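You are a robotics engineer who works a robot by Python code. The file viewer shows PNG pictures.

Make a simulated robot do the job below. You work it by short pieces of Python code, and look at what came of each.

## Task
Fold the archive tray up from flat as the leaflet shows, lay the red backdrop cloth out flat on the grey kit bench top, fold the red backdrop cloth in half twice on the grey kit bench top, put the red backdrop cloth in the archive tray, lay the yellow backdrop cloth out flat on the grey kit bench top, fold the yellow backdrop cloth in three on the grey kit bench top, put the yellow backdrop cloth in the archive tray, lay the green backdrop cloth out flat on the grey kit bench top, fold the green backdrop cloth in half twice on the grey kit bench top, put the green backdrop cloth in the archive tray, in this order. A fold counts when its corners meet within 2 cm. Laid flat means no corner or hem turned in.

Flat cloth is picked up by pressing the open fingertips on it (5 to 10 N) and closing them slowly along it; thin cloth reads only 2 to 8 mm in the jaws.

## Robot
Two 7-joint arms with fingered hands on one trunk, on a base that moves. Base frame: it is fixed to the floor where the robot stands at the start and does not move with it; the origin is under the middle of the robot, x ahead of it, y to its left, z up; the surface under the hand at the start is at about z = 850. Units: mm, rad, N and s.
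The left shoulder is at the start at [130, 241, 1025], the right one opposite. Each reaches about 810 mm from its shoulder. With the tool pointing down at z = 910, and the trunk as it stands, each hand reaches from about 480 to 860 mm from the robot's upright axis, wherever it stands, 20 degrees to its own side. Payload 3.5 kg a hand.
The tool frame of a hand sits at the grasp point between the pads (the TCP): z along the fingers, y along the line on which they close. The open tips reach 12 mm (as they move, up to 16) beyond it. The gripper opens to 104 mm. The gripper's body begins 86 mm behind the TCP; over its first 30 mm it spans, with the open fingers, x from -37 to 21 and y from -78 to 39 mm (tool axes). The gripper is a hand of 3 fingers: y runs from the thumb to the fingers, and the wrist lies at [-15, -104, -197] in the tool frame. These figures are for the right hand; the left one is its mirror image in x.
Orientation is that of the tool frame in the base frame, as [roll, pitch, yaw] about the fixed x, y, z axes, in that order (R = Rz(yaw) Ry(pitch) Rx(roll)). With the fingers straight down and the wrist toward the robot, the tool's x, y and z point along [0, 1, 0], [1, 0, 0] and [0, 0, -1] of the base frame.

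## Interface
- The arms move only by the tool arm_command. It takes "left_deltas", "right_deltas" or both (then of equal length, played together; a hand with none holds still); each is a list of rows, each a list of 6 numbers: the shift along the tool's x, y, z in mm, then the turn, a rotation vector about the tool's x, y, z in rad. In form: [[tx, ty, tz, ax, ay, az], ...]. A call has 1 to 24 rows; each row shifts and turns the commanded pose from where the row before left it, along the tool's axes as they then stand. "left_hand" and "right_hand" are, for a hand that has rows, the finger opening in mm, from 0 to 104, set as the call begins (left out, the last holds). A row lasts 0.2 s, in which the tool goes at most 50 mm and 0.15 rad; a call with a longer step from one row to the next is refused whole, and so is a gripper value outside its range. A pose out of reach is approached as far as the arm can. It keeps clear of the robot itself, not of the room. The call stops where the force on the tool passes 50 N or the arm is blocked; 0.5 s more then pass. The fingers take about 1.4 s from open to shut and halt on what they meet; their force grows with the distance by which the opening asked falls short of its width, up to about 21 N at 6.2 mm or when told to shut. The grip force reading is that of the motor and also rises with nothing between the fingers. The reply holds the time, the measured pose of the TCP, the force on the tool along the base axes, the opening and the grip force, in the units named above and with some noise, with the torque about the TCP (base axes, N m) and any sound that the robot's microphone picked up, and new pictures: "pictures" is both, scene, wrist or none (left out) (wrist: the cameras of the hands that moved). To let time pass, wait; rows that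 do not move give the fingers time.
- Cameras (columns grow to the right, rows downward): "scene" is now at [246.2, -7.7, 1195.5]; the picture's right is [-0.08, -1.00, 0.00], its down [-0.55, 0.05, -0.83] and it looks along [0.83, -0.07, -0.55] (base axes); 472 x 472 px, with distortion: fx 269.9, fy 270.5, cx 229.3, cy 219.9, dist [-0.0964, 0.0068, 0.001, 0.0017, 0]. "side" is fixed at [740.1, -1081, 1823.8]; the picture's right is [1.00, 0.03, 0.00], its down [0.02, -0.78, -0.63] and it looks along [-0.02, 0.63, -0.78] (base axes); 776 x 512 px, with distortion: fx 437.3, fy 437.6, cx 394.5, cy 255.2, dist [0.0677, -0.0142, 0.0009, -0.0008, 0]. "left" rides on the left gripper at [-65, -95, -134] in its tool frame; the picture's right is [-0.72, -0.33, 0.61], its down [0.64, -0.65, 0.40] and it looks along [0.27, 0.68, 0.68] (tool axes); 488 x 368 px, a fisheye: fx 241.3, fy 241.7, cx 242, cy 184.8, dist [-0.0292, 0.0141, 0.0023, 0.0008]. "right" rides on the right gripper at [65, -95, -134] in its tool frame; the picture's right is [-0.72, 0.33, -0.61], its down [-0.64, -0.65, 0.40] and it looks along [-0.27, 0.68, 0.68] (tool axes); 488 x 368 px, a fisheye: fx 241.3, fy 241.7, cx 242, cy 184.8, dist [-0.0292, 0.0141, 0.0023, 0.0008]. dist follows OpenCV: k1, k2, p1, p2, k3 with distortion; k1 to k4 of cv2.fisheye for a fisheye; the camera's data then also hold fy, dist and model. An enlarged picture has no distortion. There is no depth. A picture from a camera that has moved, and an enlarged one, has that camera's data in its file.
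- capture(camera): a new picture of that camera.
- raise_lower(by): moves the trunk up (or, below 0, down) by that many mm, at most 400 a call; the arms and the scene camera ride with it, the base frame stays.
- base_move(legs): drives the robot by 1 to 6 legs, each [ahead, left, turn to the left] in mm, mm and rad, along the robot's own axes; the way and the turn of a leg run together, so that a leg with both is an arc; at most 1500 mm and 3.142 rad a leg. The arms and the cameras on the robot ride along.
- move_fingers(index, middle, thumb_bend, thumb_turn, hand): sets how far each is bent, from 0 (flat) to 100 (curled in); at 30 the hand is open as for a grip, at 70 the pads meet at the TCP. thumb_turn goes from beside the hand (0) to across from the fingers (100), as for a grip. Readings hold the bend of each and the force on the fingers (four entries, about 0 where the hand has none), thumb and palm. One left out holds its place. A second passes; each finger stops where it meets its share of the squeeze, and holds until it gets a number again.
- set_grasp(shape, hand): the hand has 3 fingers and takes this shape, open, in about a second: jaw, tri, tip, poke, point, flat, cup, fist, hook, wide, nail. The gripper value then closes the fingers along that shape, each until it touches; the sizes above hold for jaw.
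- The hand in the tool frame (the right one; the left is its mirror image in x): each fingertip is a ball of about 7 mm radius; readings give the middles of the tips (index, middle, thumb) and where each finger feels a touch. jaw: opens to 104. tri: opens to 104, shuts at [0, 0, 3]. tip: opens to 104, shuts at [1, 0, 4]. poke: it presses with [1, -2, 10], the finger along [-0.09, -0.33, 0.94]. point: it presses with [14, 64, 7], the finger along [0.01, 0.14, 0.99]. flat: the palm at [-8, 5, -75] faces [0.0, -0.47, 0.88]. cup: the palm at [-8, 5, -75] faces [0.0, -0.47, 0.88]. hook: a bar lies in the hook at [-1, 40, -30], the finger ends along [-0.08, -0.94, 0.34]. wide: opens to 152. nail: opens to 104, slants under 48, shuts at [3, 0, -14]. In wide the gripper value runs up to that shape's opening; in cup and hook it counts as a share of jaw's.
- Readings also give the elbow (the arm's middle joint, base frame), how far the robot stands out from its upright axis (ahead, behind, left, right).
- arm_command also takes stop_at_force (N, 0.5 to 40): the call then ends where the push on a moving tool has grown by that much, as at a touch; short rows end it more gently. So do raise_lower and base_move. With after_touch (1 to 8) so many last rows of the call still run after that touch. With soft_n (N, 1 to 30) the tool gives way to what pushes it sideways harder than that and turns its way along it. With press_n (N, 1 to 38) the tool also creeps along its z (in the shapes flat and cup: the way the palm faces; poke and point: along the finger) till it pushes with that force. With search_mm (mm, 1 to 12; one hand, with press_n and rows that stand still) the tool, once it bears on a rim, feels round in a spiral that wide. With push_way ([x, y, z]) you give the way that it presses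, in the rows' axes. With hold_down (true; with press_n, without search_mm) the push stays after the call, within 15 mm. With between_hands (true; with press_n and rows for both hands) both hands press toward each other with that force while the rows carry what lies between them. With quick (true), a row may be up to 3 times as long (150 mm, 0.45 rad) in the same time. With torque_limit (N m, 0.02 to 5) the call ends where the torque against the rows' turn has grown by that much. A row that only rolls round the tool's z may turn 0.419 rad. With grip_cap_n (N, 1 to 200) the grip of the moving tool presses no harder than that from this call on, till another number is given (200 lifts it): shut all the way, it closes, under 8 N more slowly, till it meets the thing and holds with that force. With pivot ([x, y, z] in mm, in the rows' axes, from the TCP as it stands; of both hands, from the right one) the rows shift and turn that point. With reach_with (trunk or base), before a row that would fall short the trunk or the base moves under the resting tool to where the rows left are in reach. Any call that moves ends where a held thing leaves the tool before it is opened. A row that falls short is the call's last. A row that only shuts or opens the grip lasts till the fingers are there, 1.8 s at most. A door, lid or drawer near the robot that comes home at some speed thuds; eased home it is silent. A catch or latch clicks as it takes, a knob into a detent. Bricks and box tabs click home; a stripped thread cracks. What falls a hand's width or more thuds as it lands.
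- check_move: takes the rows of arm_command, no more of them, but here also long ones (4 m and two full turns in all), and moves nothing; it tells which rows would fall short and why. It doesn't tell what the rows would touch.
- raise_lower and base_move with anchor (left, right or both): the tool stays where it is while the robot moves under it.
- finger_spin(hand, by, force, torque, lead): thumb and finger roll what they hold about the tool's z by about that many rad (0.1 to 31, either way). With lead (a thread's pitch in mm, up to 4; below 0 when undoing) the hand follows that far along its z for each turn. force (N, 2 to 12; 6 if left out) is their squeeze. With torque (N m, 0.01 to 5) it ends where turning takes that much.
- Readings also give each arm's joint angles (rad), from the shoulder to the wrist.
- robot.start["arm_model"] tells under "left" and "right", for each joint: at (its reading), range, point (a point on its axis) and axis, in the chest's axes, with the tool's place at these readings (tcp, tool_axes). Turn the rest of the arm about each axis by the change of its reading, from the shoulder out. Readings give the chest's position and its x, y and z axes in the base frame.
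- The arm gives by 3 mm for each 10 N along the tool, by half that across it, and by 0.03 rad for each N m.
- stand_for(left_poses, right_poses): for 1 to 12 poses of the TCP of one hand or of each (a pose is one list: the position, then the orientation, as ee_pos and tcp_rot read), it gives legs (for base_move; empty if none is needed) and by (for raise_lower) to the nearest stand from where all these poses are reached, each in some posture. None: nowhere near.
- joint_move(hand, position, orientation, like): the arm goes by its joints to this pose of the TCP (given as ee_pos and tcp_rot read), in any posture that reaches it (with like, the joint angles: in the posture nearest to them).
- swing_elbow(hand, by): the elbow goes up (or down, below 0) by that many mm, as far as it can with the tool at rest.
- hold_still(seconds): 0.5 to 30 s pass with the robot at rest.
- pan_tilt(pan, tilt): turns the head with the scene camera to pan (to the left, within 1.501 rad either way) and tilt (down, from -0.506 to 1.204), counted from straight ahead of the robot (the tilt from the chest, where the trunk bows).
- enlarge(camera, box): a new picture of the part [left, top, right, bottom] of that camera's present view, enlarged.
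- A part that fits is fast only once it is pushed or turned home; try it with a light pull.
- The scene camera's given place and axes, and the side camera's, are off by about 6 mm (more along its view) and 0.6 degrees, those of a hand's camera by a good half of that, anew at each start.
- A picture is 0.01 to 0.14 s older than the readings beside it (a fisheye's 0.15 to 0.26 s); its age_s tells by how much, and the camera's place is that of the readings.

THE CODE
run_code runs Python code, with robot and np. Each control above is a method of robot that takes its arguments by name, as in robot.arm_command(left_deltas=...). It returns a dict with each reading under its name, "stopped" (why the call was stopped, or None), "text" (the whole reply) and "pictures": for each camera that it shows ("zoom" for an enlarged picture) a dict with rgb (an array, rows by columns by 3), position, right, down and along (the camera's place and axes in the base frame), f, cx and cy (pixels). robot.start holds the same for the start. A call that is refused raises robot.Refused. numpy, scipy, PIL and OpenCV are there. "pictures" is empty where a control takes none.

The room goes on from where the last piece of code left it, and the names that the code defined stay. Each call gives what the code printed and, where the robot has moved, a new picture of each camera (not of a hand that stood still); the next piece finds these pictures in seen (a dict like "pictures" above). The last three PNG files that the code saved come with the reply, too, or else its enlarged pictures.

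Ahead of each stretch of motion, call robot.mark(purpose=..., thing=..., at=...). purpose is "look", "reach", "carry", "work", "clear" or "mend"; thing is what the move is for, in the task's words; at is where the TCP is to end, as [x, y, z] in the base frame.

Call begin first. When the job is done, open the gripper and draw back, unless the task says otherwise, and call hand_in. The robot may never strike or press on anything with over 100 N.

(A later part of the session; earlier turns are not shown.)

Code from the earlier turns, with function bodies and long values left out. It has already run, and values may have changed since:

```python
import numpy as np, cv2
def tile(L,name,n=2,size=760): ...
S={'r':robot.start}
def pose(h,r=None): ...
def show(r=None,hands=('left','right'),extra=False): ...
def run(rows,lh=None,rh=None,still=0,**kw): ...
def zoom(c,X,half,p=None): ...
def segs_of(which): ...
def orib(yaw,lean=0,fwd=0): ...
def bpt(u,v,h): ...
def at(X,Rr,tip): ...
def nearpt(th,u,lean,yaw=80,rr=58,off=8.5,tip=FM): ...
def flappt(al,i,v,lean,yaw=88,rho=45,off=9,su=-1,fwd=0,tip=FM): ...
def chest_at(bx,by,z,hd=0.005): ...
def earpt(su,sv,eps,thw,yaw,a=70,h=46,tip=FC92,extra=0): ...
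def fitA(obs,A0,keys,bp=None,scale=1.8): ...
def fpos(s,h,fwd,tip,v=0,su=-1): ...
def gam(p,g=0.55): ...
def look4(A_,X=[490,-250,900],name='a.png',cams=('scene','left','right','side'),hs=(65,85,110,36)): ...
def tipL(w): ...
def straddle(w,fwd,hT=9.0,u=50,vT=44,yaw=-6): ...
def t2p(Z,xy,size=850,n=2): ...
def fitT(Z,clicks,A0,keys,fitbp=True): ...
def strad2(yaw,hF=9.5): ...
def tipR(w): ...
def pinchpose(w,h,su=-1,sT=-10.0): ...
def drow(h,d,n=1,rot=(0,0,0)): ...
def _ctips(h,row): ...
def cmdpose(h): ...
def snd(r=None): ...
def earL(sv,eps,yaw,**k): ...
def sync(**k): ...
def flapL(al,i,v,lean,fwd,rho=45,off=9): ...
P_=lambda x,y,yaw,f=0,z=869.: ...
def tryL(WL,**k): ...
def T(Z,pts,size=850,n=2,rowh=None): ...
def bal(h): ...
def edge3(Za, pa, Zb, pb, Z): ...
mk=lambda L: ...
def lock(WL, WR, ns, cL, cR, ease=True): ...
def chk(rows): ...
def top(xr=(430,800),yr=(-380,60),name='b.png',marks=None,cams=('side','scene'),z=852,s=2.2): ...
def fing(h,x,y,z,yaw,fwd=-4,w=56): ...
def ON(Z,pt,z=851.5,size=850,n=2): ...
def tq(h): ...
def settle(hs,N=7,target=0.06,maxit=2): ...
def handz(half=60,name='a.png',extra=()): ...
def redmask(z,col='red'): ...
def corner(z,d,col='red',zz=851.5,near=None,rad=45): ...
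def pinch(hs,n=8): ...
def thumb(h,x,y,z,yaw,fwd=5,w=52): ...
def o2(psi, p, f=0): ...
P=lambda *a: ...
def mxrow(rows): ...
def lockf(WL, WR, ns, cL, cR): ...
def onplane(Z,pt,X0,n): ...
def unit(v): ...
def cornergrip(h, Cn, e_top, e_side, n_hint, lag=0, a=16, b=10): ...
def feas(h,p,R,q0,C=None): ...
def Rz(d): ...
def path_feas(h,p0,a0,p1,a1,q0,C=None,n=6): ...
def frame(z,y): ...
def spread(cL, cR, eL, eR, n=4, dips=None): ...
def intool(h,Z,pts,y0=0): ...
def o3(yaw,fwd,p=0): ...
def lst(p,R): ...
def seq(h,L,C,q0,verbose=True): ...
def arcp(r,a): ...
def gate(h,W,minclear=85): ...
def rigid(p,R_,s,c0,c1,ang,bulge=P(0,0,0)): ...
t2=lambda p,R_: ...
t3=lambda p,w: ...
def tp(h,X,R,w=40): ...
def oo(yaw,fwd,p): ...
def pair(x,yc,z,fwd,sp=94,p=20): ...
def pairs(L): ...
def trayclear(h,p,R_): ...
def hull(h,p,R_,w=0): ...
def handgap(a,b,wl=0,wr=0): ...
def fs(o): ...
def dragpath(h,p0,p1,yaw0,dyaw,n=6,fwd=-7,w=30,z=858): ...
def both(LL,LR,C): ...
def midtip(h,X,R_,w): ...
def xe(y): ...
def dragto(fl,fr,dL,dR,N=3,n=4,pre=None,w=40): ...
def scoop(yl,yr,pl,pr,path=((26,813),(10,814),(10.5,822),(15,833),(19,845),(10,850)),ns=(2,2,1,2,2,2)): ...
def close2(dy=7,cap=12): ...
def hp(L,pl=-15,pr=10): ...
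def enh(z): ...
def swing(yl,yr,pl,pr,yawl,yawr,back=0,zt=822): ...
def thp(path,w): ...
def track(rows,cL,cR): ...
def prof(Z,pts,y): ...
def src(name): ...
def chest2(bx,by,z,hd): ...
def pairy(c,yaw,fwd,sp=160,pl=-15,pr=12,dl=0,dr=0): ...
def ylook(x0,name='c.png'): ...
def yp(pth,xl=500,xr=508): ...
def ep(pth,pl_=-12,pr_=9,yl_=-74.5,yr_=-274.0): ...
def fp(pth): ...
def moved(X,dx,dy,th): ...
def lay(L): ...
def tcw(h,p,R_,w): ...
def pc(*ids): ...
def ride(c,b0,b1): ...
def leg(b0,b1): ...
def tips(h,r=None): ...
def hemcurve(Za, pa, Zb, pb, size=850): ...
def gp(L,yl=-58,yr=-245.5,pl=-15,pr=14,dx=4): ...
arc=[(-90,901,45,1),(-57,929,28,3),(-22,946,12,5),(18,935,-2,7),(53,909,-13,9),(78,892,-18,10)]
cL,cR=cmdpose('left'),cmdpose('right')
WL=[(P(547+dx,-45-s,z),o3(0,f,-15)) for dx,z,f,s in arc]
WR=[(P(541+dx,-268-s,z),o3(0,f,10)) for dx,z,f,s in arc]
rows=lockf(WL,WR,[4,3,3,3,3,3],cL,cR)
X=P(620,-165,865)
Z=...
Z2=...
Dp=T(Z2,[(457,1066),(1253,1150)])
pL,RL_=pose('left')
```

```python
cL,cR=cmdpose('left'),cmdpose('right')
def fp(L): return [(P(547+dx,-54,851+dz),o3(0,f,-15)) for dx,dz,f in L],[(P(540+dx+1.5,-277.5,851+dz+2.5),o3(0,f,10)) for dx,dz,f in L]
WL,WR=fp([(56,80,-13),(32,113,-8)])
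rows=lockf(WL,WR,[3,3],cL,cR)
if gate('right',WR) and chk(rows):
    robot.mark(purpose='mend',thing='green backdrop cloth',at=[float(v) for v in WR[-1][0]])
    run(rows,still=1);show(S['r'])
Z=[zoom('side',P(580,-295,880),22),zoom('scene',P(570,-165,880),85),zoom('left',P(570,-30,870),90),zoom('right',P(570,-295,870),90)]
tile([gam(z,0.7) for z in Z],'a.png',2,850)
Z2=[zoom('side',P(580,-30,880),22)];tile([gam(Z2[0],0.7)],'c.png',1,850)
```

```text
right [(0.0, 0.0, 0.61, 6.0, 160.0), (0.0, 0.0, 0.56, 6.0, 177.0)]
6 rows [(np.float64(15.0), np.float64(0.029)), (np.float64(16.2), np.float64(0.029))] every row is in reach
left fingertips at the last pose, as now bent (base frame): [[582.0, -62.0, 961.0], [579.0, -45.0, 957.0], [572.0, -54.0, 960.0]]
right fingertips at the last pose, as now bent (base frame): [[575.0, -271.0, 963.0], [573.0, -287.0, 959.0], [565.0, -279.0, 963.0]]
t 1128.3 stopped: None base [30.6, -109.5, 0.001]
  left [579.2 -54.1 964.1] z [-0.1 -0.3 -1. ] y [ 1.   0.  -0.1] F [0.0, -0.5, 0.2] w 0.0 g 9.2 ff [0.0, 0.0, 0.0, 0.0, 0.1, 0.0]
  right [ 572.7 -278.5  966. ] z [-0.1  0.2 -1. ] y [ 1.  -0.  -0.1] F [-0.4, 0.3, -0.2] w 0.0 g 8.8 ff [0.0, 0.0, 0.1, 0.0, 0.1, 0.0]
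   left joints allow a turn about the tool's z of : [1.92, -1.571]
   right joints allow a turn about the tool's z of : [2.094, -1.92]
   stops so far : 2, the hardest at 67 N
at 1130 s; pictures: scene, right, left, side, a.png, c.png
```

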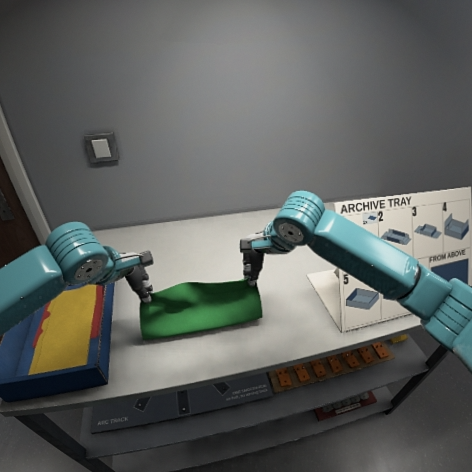

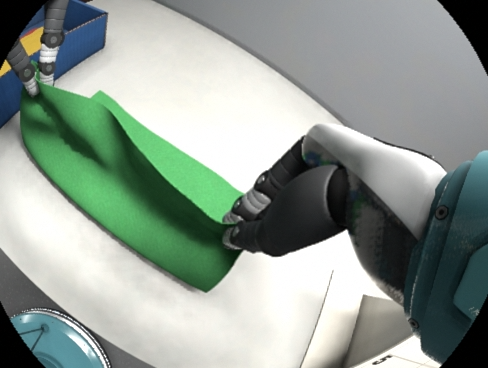

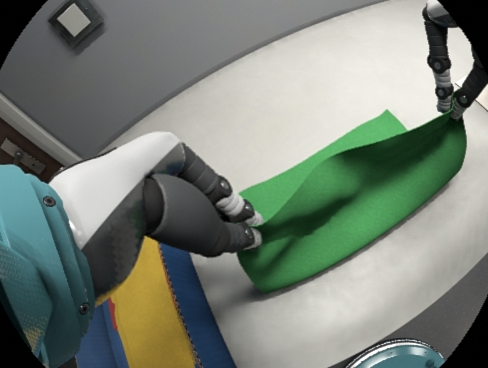

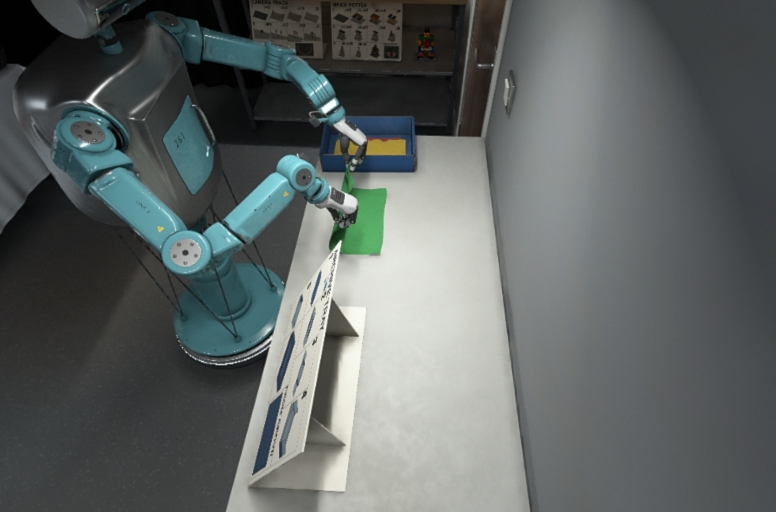

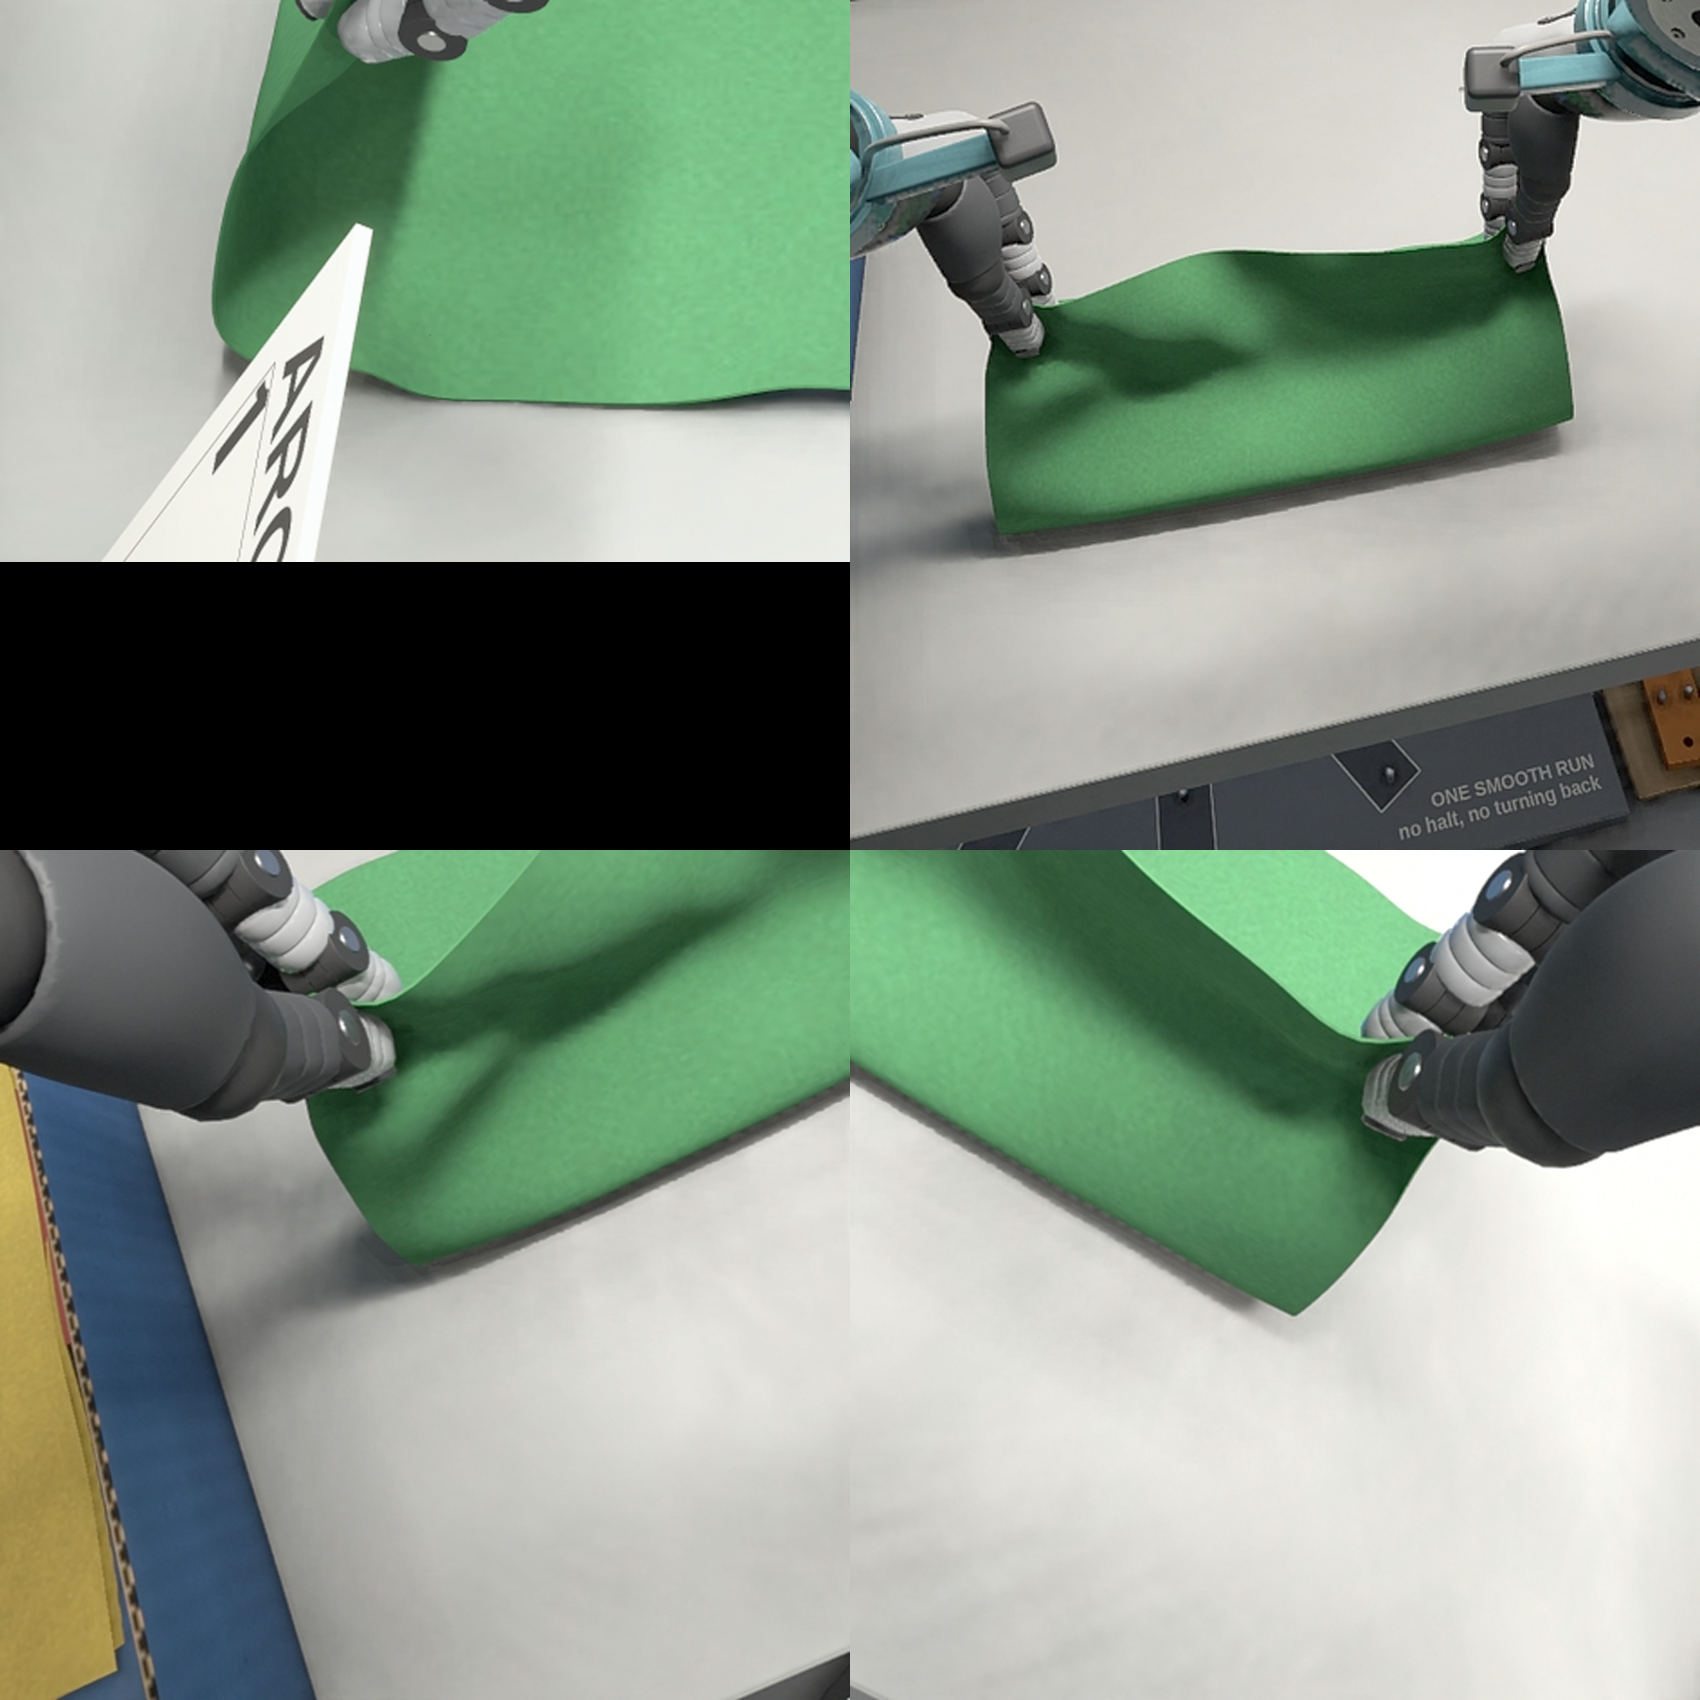

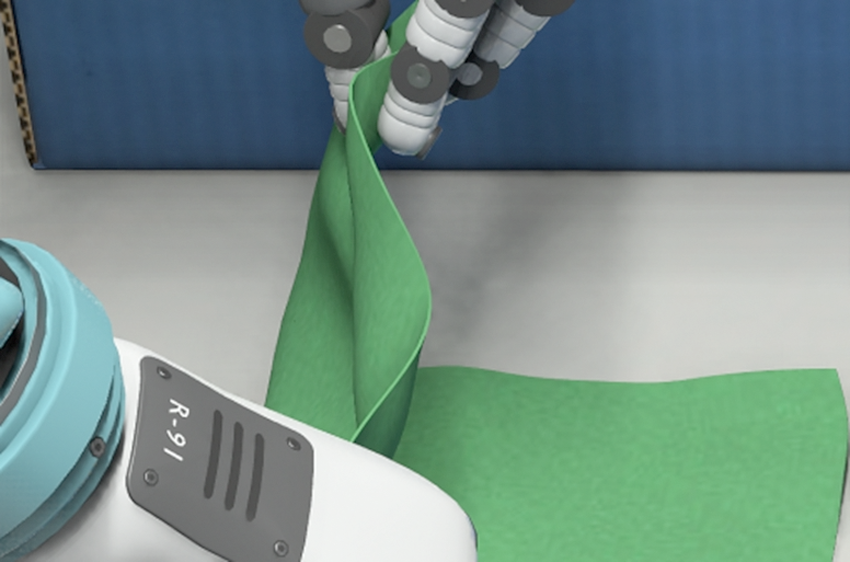

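```python
prof(Z,[(700,402),(435,398),(380,378),(350,372),(245,360),(222,340),(213,305),(225,220),(246,155),(290,110),(340,40)],-300.5)
K=T(Z,[(1573,417),(1295,1315)]);K=T(Z,[(1003,535),(412,1263)])
```

```text
[[639.0, -300.5, 849.9], [579.4, -300.5, 849.4], [567.7, -300.5, 856.2], [561.2, -300.5, 858.1], [538.1, -300.5, 861.6], [533.7, -300.5, 868.5], [533.2, -300.5, 880.6], [539.3, -300.5, 909.6], [546.3, -300.5, 931.1], [557.3, -300.5, 945.8], [570.1, -300.5, 968.0]] 219.8
[ 536.7 -303.9  867.2] [1.1 1.1] [[547.2, -307.9], [538.9, -309.2]]
[548.  -24.2 858. ] [2.5 2.5] [[552.1, -25.4], [549.5, -20.0]]
at 1130 s; pictures: none, as the robot has not moved
```

```python
cL,cR=cmdpose('left'),cmdpose('right')
WL,WR=fp([(55,104,-11),(80,78,-15)])
rows=lockf(WL,WR,[2,3],cL,cR)
if gate('right',WR) and chk(rows):
    robot.mark(purpose='work',thing='green backdrop cloth',at=[662,-278,874])
    run(rows,still=1);show(S['r'])
Z=[zoom('side',P(605,-295,870),22),zoom('scene',P(590,-165,880),85),zoom('left',P(590,-30,870),90),zoom('right',P(590,-295,870),90)]
tile([gam(z,0.7) for z in Z],'a.png',2,850)
Z2=[zoom('side',P(605,-30,870),22)];tile([gam(Z2[0],0.7)],'c.png',1,850)
```

```text
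right [(0.0, 0.0, 0.59, 6.0, 169.0), (0.0, 0.0, 0.64, 6.0, 148.0)]
5 rows [(np.float64(12.7), np.float64(0.027)), (np.float64(12.9), np.float64(0.027))] every row is in reach
left fingertips at the last pose, as now bent (base frame): [[629.0, -62.0, 926.0], [626.0, -44.0, 922.0], [619.0, -54.0, 927.0]]
right fingertips at the last pose, as now bent (base frame): [[623.0, -271.0, 928.0], [620.0, -287.0, 925.0], [612.0, -278.0, 929.0]]
t 1131.4 stopped: None base [30.6, -109.5, 0.001]
  left [626.2 -56.1 929.6] z [-0.2 -0.3 -0.9] y [ 1.  -0.  -0.2] F [-0.1, -0.2, -0.2] w 0.0 g 9.3 ff [0.0, 0.1, 0.1, 0.0, 0.1, 0.1]
  right [ 621.1 -277.3  931.6] z [-0.3  0.2 -0.9] y [ 1.  -0.  -0.3] F [-0.4, -0.1, -0.4] w 0.0 g 9.2 ff [0.1, 0.1, 0.1, 0.1, 0.0, 0.0]
   left joints allow a turn about the tool's z of : [1.047, -0.873]
   right joints allow a turn about the tool's z of : [1.222, -1.047]
   stops so far : 2, the hardest at 67 N
at 1132 s; pictures: scene, right, left, side, a.png, c.png
```

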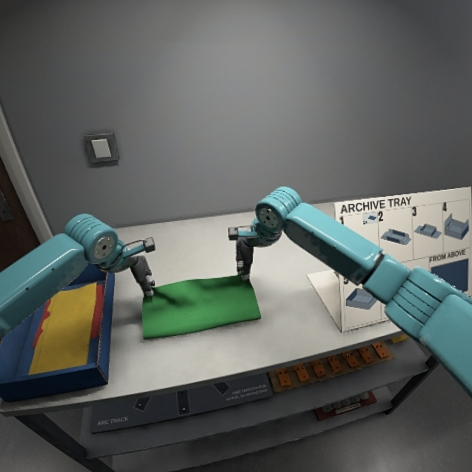

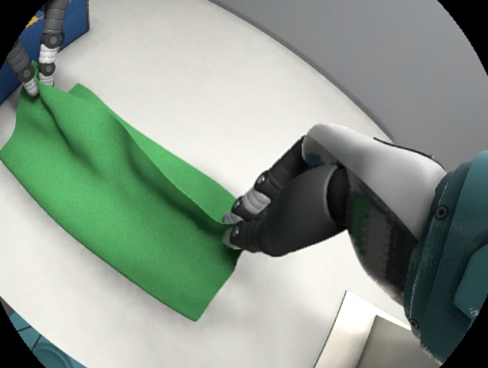

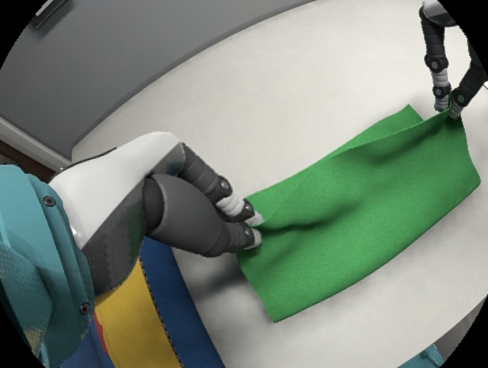

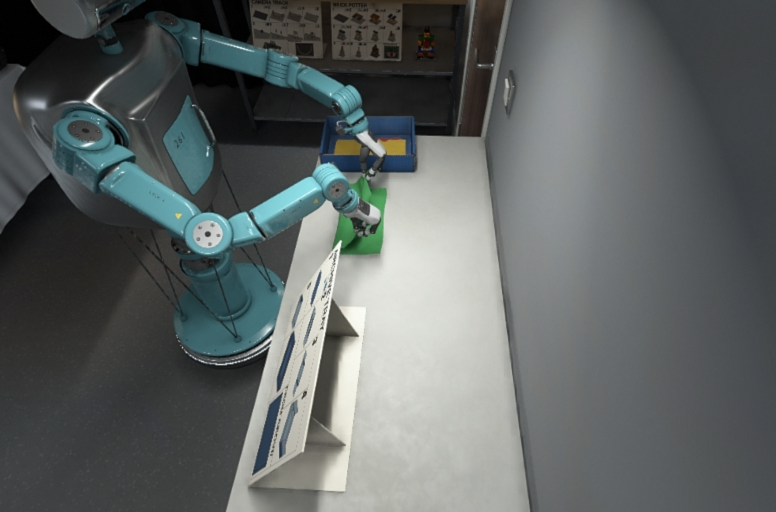

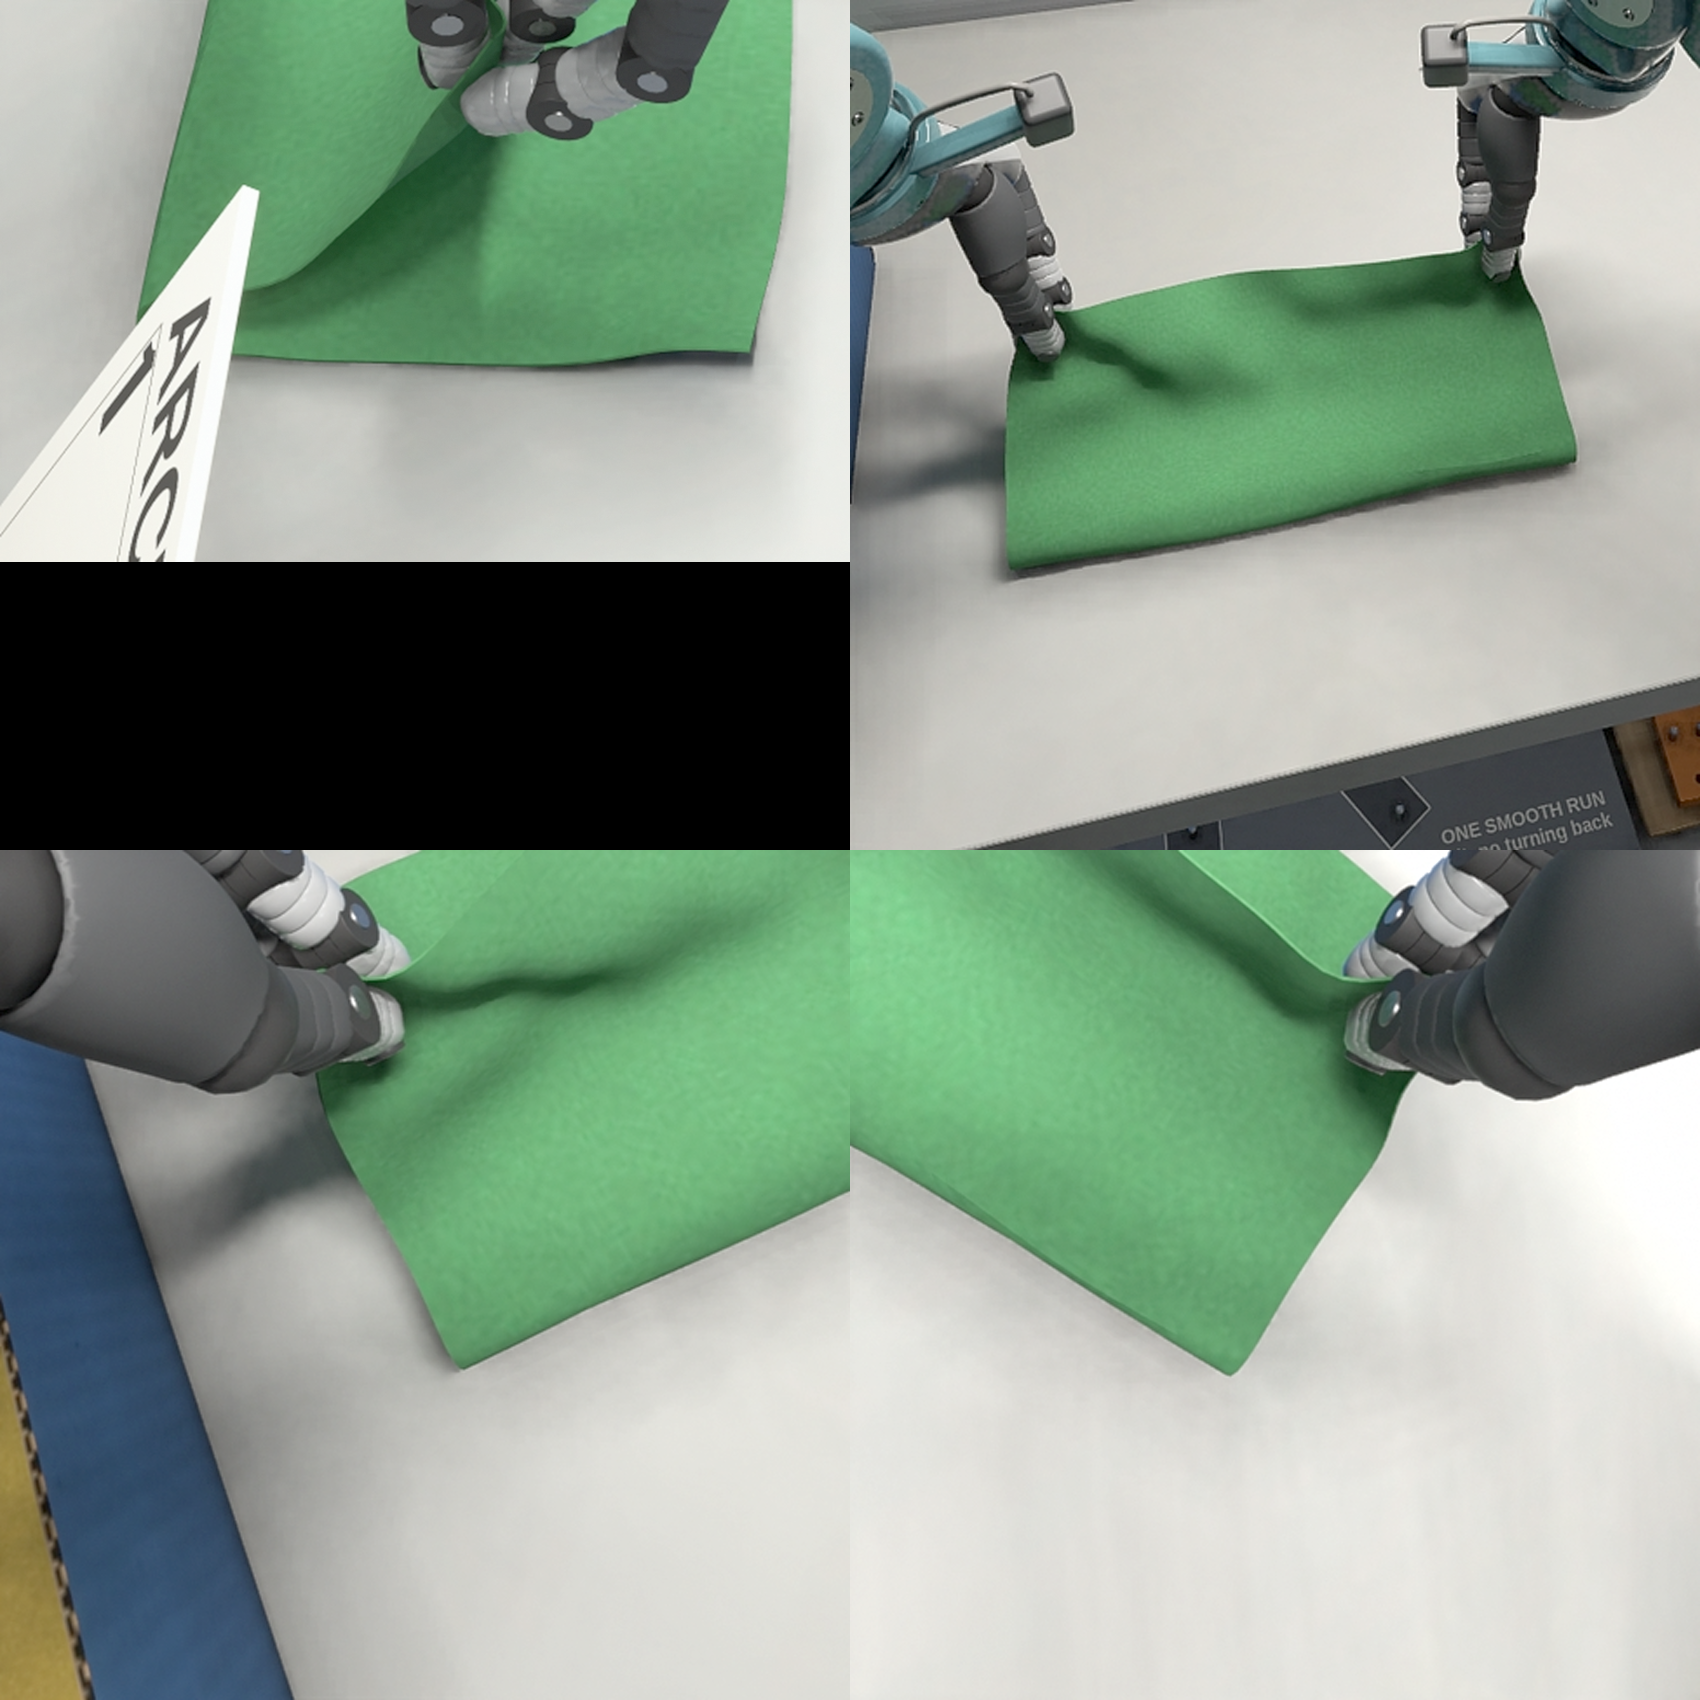

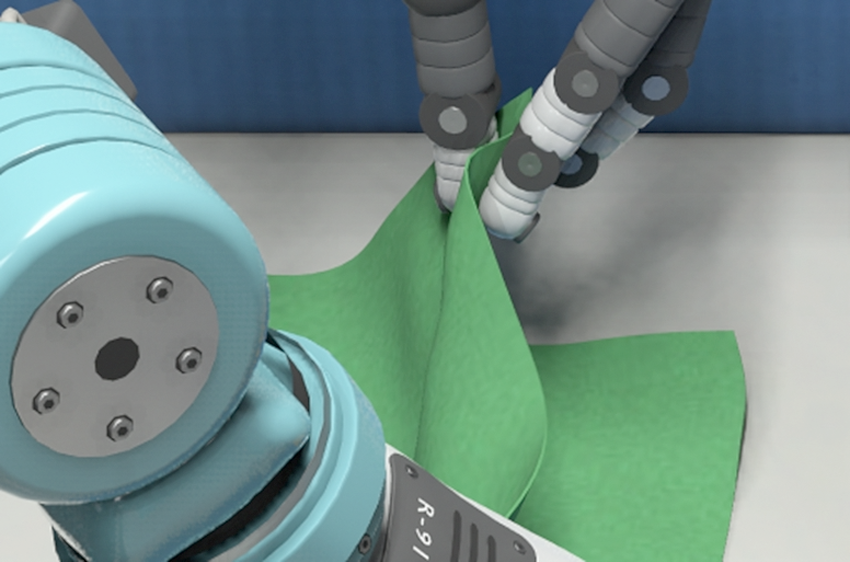

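```python
prof(Z,[(137,322),(141,303),(246,290),(285,279),(330,238),(385,192),(440,150)],-300.5)
prof(Z,[(232,353),(300,358),(560,365),(750,350)],-300.5)
K=T(Z,[(1576,456),(1232,1375)]);K=T(Z,[(1011,568),(462,1368)])
ON(Z2,(735,331),860)
prof(Z2,[(270,275),(330,270),(360,252),(400,205),(435,160)],-30)
```

```text
[[539.3, -300.5, 861.6], [541.0, -300.5, 868.3], [564.9, -300.5, 873.6], [573.9, -300.5, 877.7], [585.1, -300.5, 892.2], [598.5, -300.5, 908.1], [611.4, -300.5, 922.3]] 99.6
[[559.5, -300.5, 851.2], [574.7, -300.5, 849.9], [633.2, -300.5, 849.3], [676.1, -300.5, 856.1]] 117.1
[ 539.4 -300.4  861.4] [0.4 0.4] [[546.1, -303.2], [538.2, -303.7]]
[548.7 -25.5 858.7] [1.4 1.4] [[553.5, -25.5], [548.1, -22.2]]
[682.2 -34.2 860. ]
[[564.9, -30.0, 872.3], [580.2, -30.0, 874.4], [588.2, -30.0, 880.6], [599.3, -30.0, 896.3], [608.9, -30.0, 911.1]] 62.4
at 1132 s; pictures: none, as the robot has not moved
```

```python
cL,cR=cmdpose('left'),cmdpose('right')
WL=[(P(651,-54,904),o3(0,-18,-15)),(P(664,-54,877),o3(0,-19,-15))];WR=[(P(647,-278,905),o3(0,-18,10)),(P(661,-278,877),o3(0,-19,10))]
rows=lockf(WL,WR,[3,3],cL,cR)
gate('left',WL)
if gate('right',WR) and chk(rows):
    run(rows,still=1);show(S['r'])
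Z=[zoom('side',P(605,-295,860),22),zoom('scene',P(600,-165,860),85),zoom('left',P(620,-30,860),110),zoom('right',P(620,-295,860),110)]
tile([gam(z,0.7) for z in Z],'a.png',2,850)
Z2=[zoom('side',P(625,-30,860),22)];tile([gam(Z2[0],0.7)],'c.png',1,850)
```

```text
left [(0.0, 0.0, 0.55, 2.0, 444.0), (0.0, 0.0, 0.41, 2.0, 453.0)]
right [(0.0, 0.0, 0.72, 6.0, 136.0), (0.0, 0.0, 0.64, 2.0, 134.0)]
6 rows [(np.float64(12.5), np.float64(0.022)), (np.float64(13.0), np.float64(0.022))] every row is in reach
left fingertips at the last pose, as now bent (base frame): [[667.0, -62.0, 874.0], [663.0, -45.0, 870.0], [656.0, -54.0, 875.0]]
right fingertips at the last pose, as now bent (base frame): [[662.0, -271.0, 873.0], [659.0, -288.0, 870.0], [652.0, -279.0, 875.0]]
t 1133.8 stopped: None base [30.6, -109.5, 0.001]
  left [664.8 -53.8 877.4] z [-0.3 -0.3 -0.9] y [ 0.9 -0.  -0.3] F [-0.5, 0.6, -0.8] w 0.0 g 9.2 ff [0.0, 0.1, 0.0, 0.1, 0.1, 0.0]
  right [ 660.4 -276.9  876.3] z [-0.3  0.2 -0.9] y [ 0.9  0.  -0.3] F [-0.1, 0.0, 0.2] w 0.0 g 8.8 ff [0.0, 0.0, 0.0, 0.1, 0.1, 0.0]
   left joints allow a turn about the tool's z of : [0.349, -0.175]
   right joints allow a turn about the tool's z of : [0.524, -0.524]
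   stops so far : 2, the hardest at 67 N
at 1134 s; pictures: scene, right, left, side, a.png, c.png
```

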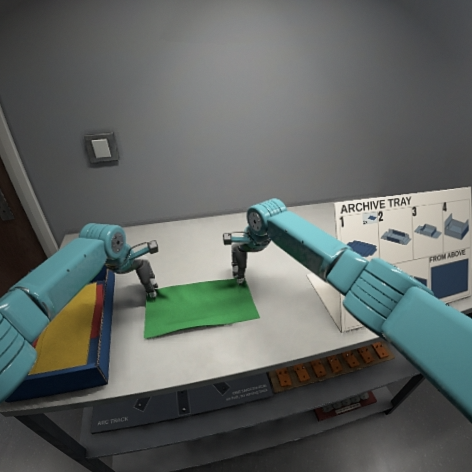

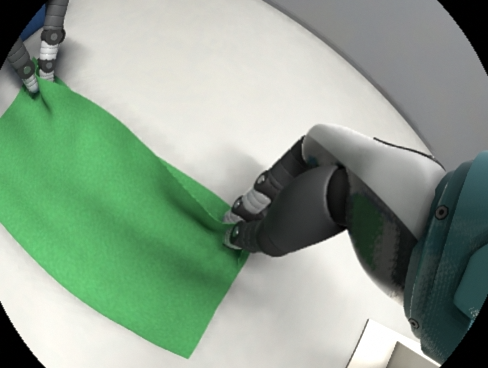

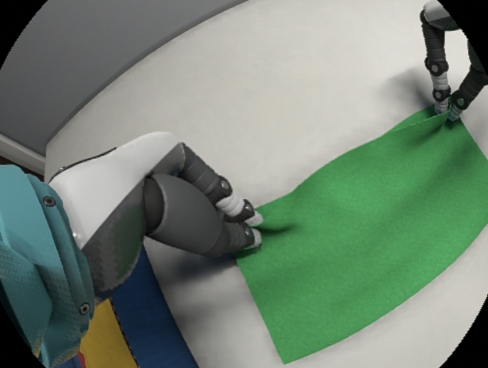

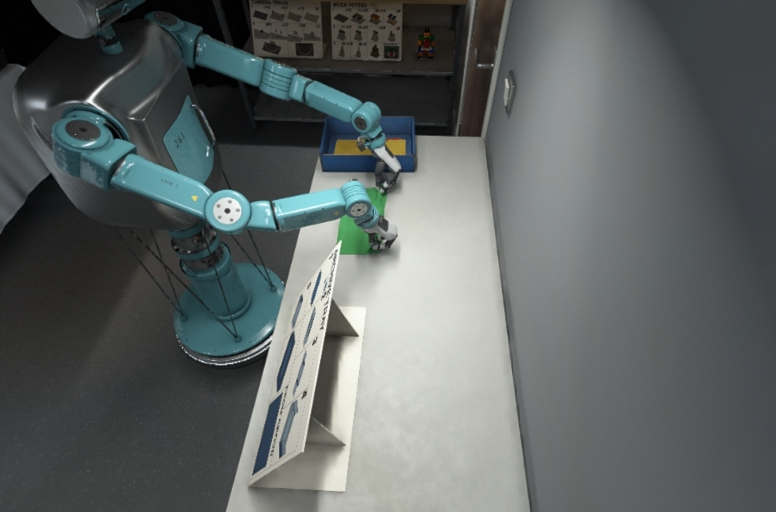

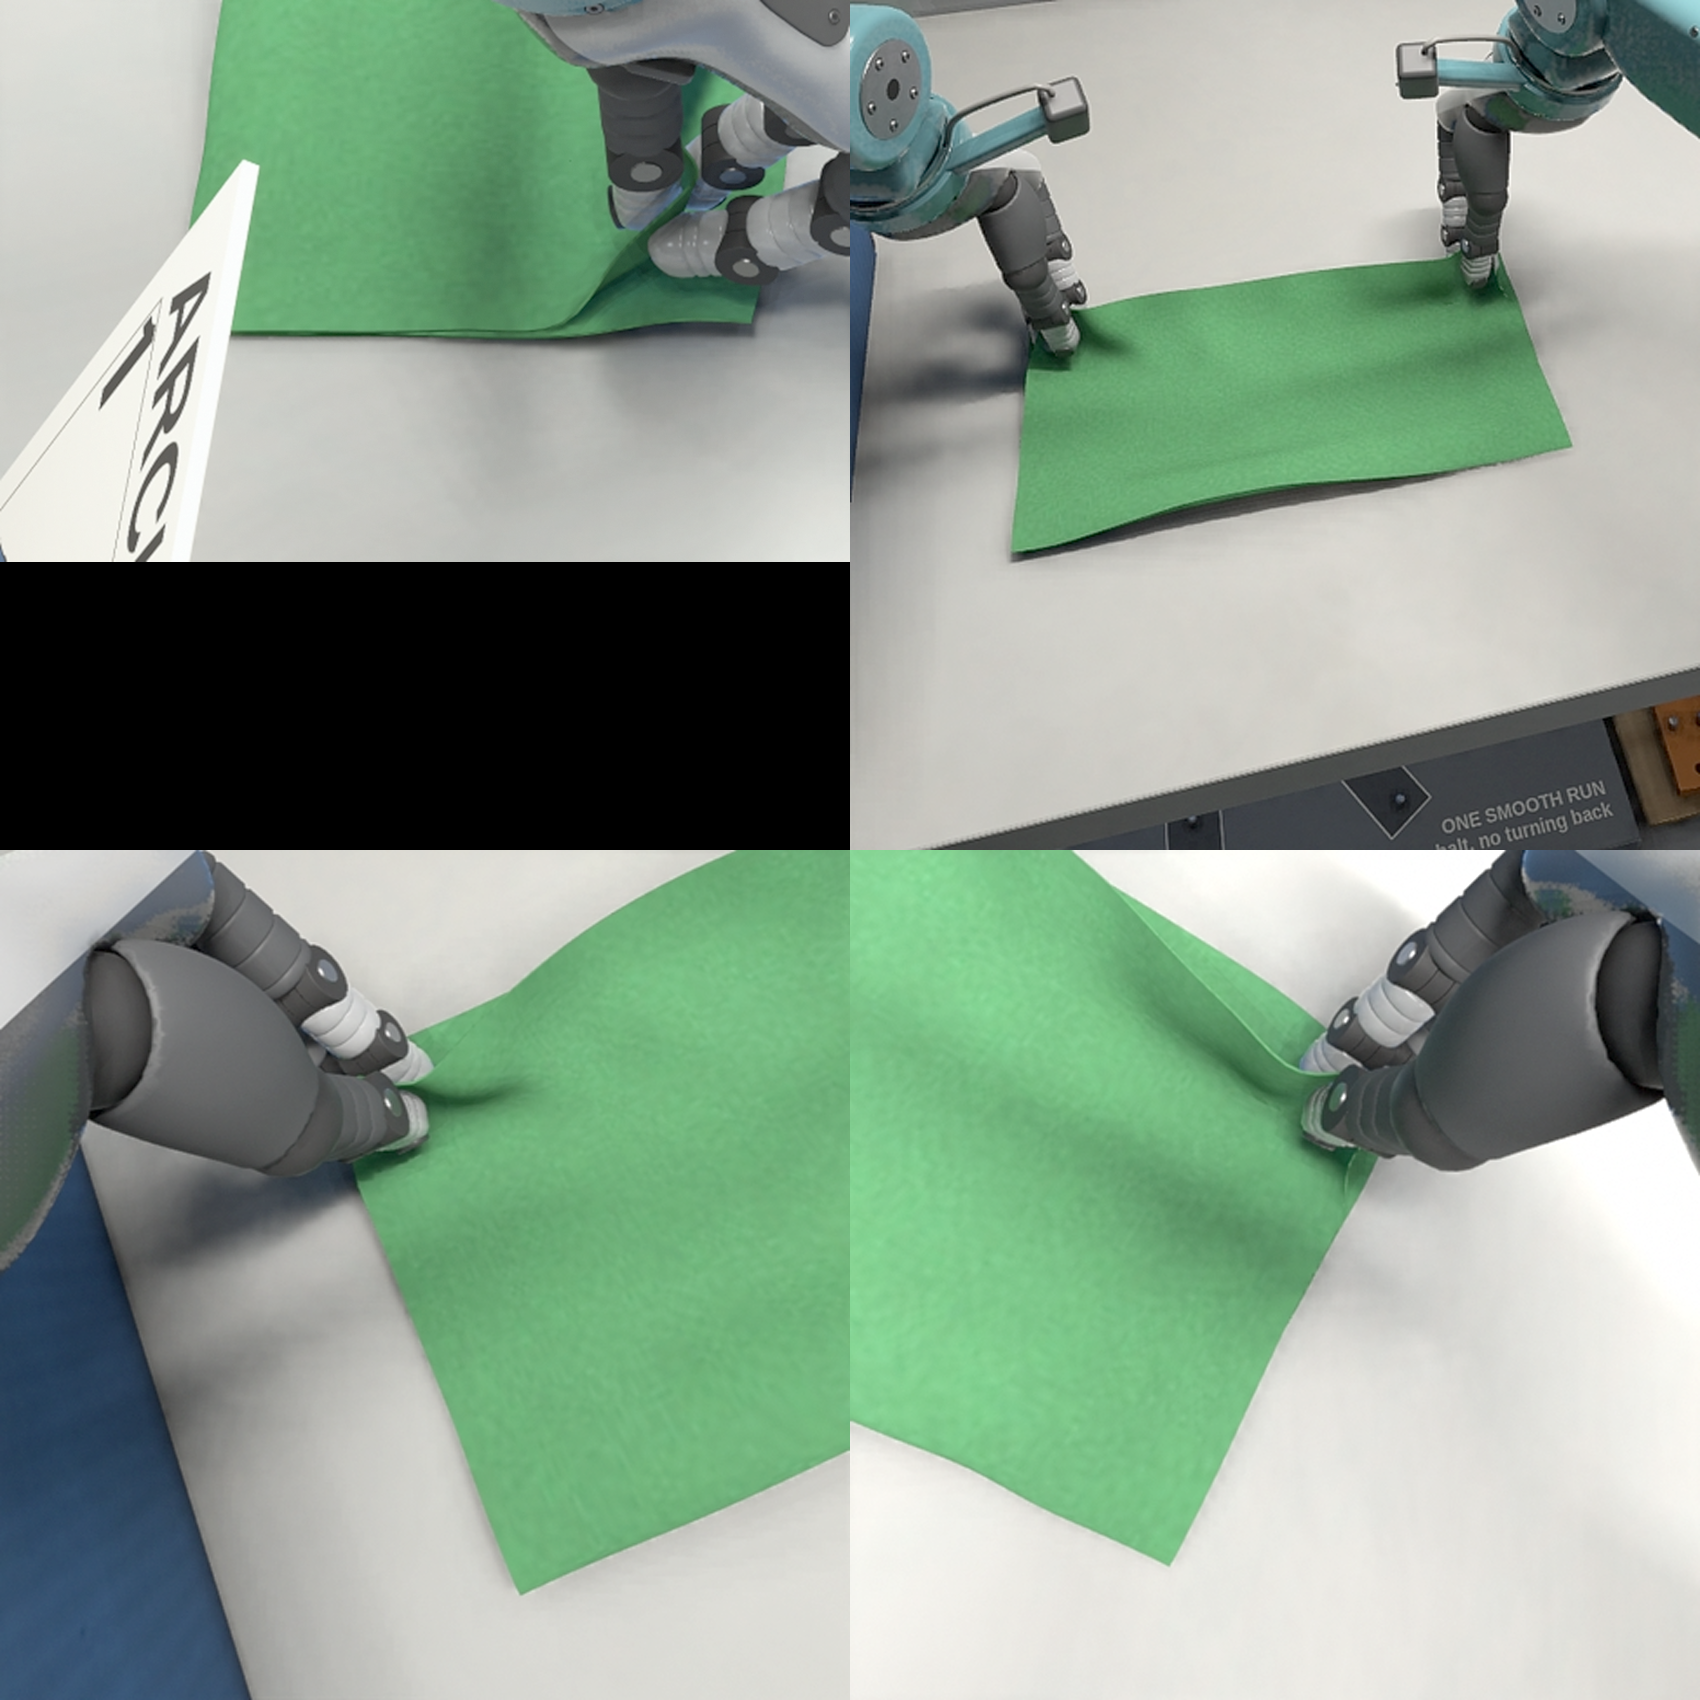

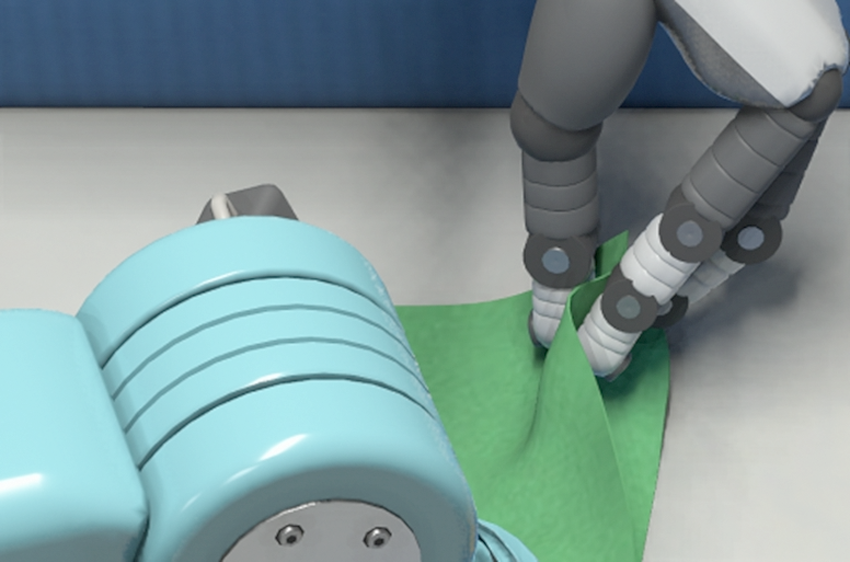

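```python
K=T(Z,[(1571,446),(1170,1565)]);K=T(Z,[(1013,552),(520,1594)])
prof(Z,[(751,322)],-300.5)
prof(Z,[(232,330),(400,331),(530,329),(570,321),(600,285),(625,255),(660,225),(690,185)],-299)
```

```text
[ 546.8 -301.3  851. ] [0.7 0.7] [[546.7, -300.6], [546.8, -302.1]]
[552.8 -25.4 857. ] [1.7 1.7] [[556.3, -26.0], [550.7, -21.8]]
[[676.3, -300.5, 857.0]] 0.0
[[559.1, -299.0, 848.5], [597.0, -299.0, 849.3], [626.4, -299.0, 851.0], [635.6, -299.0, 854.2], [642.9, -299.0, 867.1], [649.0, -299.0, 877.8], [657.1, -299.0, 888.4], [664.2, -299.0, 902.2]] 133.1
at 1134 s; pictures: none, as the robot has not moved
```

```python
cL,cR=cmdpose('left'),cmdpose('right')
WL,WR=fp([(96,58,-16),(68,94,-12),(42,111,-9)])
rows=lockf(WL,WR,[2,3,2],cL,cR)
if gate('right',WR) and chk(rows):
    robot.mark(purpose='mend',thing='green backdrop cloth',at=[float(v) for v in WR[-1][0]])
    run(rows,still=1);show(S['r'])
Z=[zoom('side',P(590,-295,875),24),zoom('scene',P(580,-165,880),85),zoom('left',P(580,-30,870),90),zoom('right',P(580,-295,870),90)]
tile([gam(z,0.7) for z in Z],'a.png',2,850)
```

```text
right [(0.0, 0.0, 0.69, 6.0, 140.0), (0.0, 0.0, 0.61, 6.0, 160.0), (0.0, 0.0, 0.57, 6.0, 174.0)]
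7 rows [(np.float64(20.2), np.float64(0.027)), (np.float64(22.4), np.float64(0.027))] every row is in reach
left fingertips at the last pose, as now bent (base frame): [[592.0, -62.0, 959.0], [589.0, -44.0, 955.0], [581.0, -54.0, 959.0]]
right fingertips at the last pose, as now bent (base frame): [[585.0, -270.0, 961.0], [583.0, -287.0, 958.0], [575.0, -278.0, 962.0]]
t 1136.4 stopped: None base [30.6, -109.5, 0.001]
  left [589.8 -54.4 960.8] z [-0.1 -0.3 -0.9] y [ 1.  -0.  -0.2] F [0.8, 0.2, 0.8] w 0.0 g 8.7 ff [0.0, 0.0, 0.0, 0.0, 0.1, 0.1]
  right [ 582.1 -276.7  964.4] z [-0.2  0.2 -1. ] y [ 1.  -0.  -0.2] F [0.2, 0.2, -0.2] w 0.0 g 9.0 ff [0.0, 0.0, 0.0, 0.1, 0.0, 0.0]
   left joints allow a turn about the tool's z of : [1.745, -1.571]
   right joints allow a turn about the tool's z of : [1.92, -1.745]
   stops so far : 2, the hardest at 67 N
at 1137 s; pictures: scene, right, left, side, a.png
```

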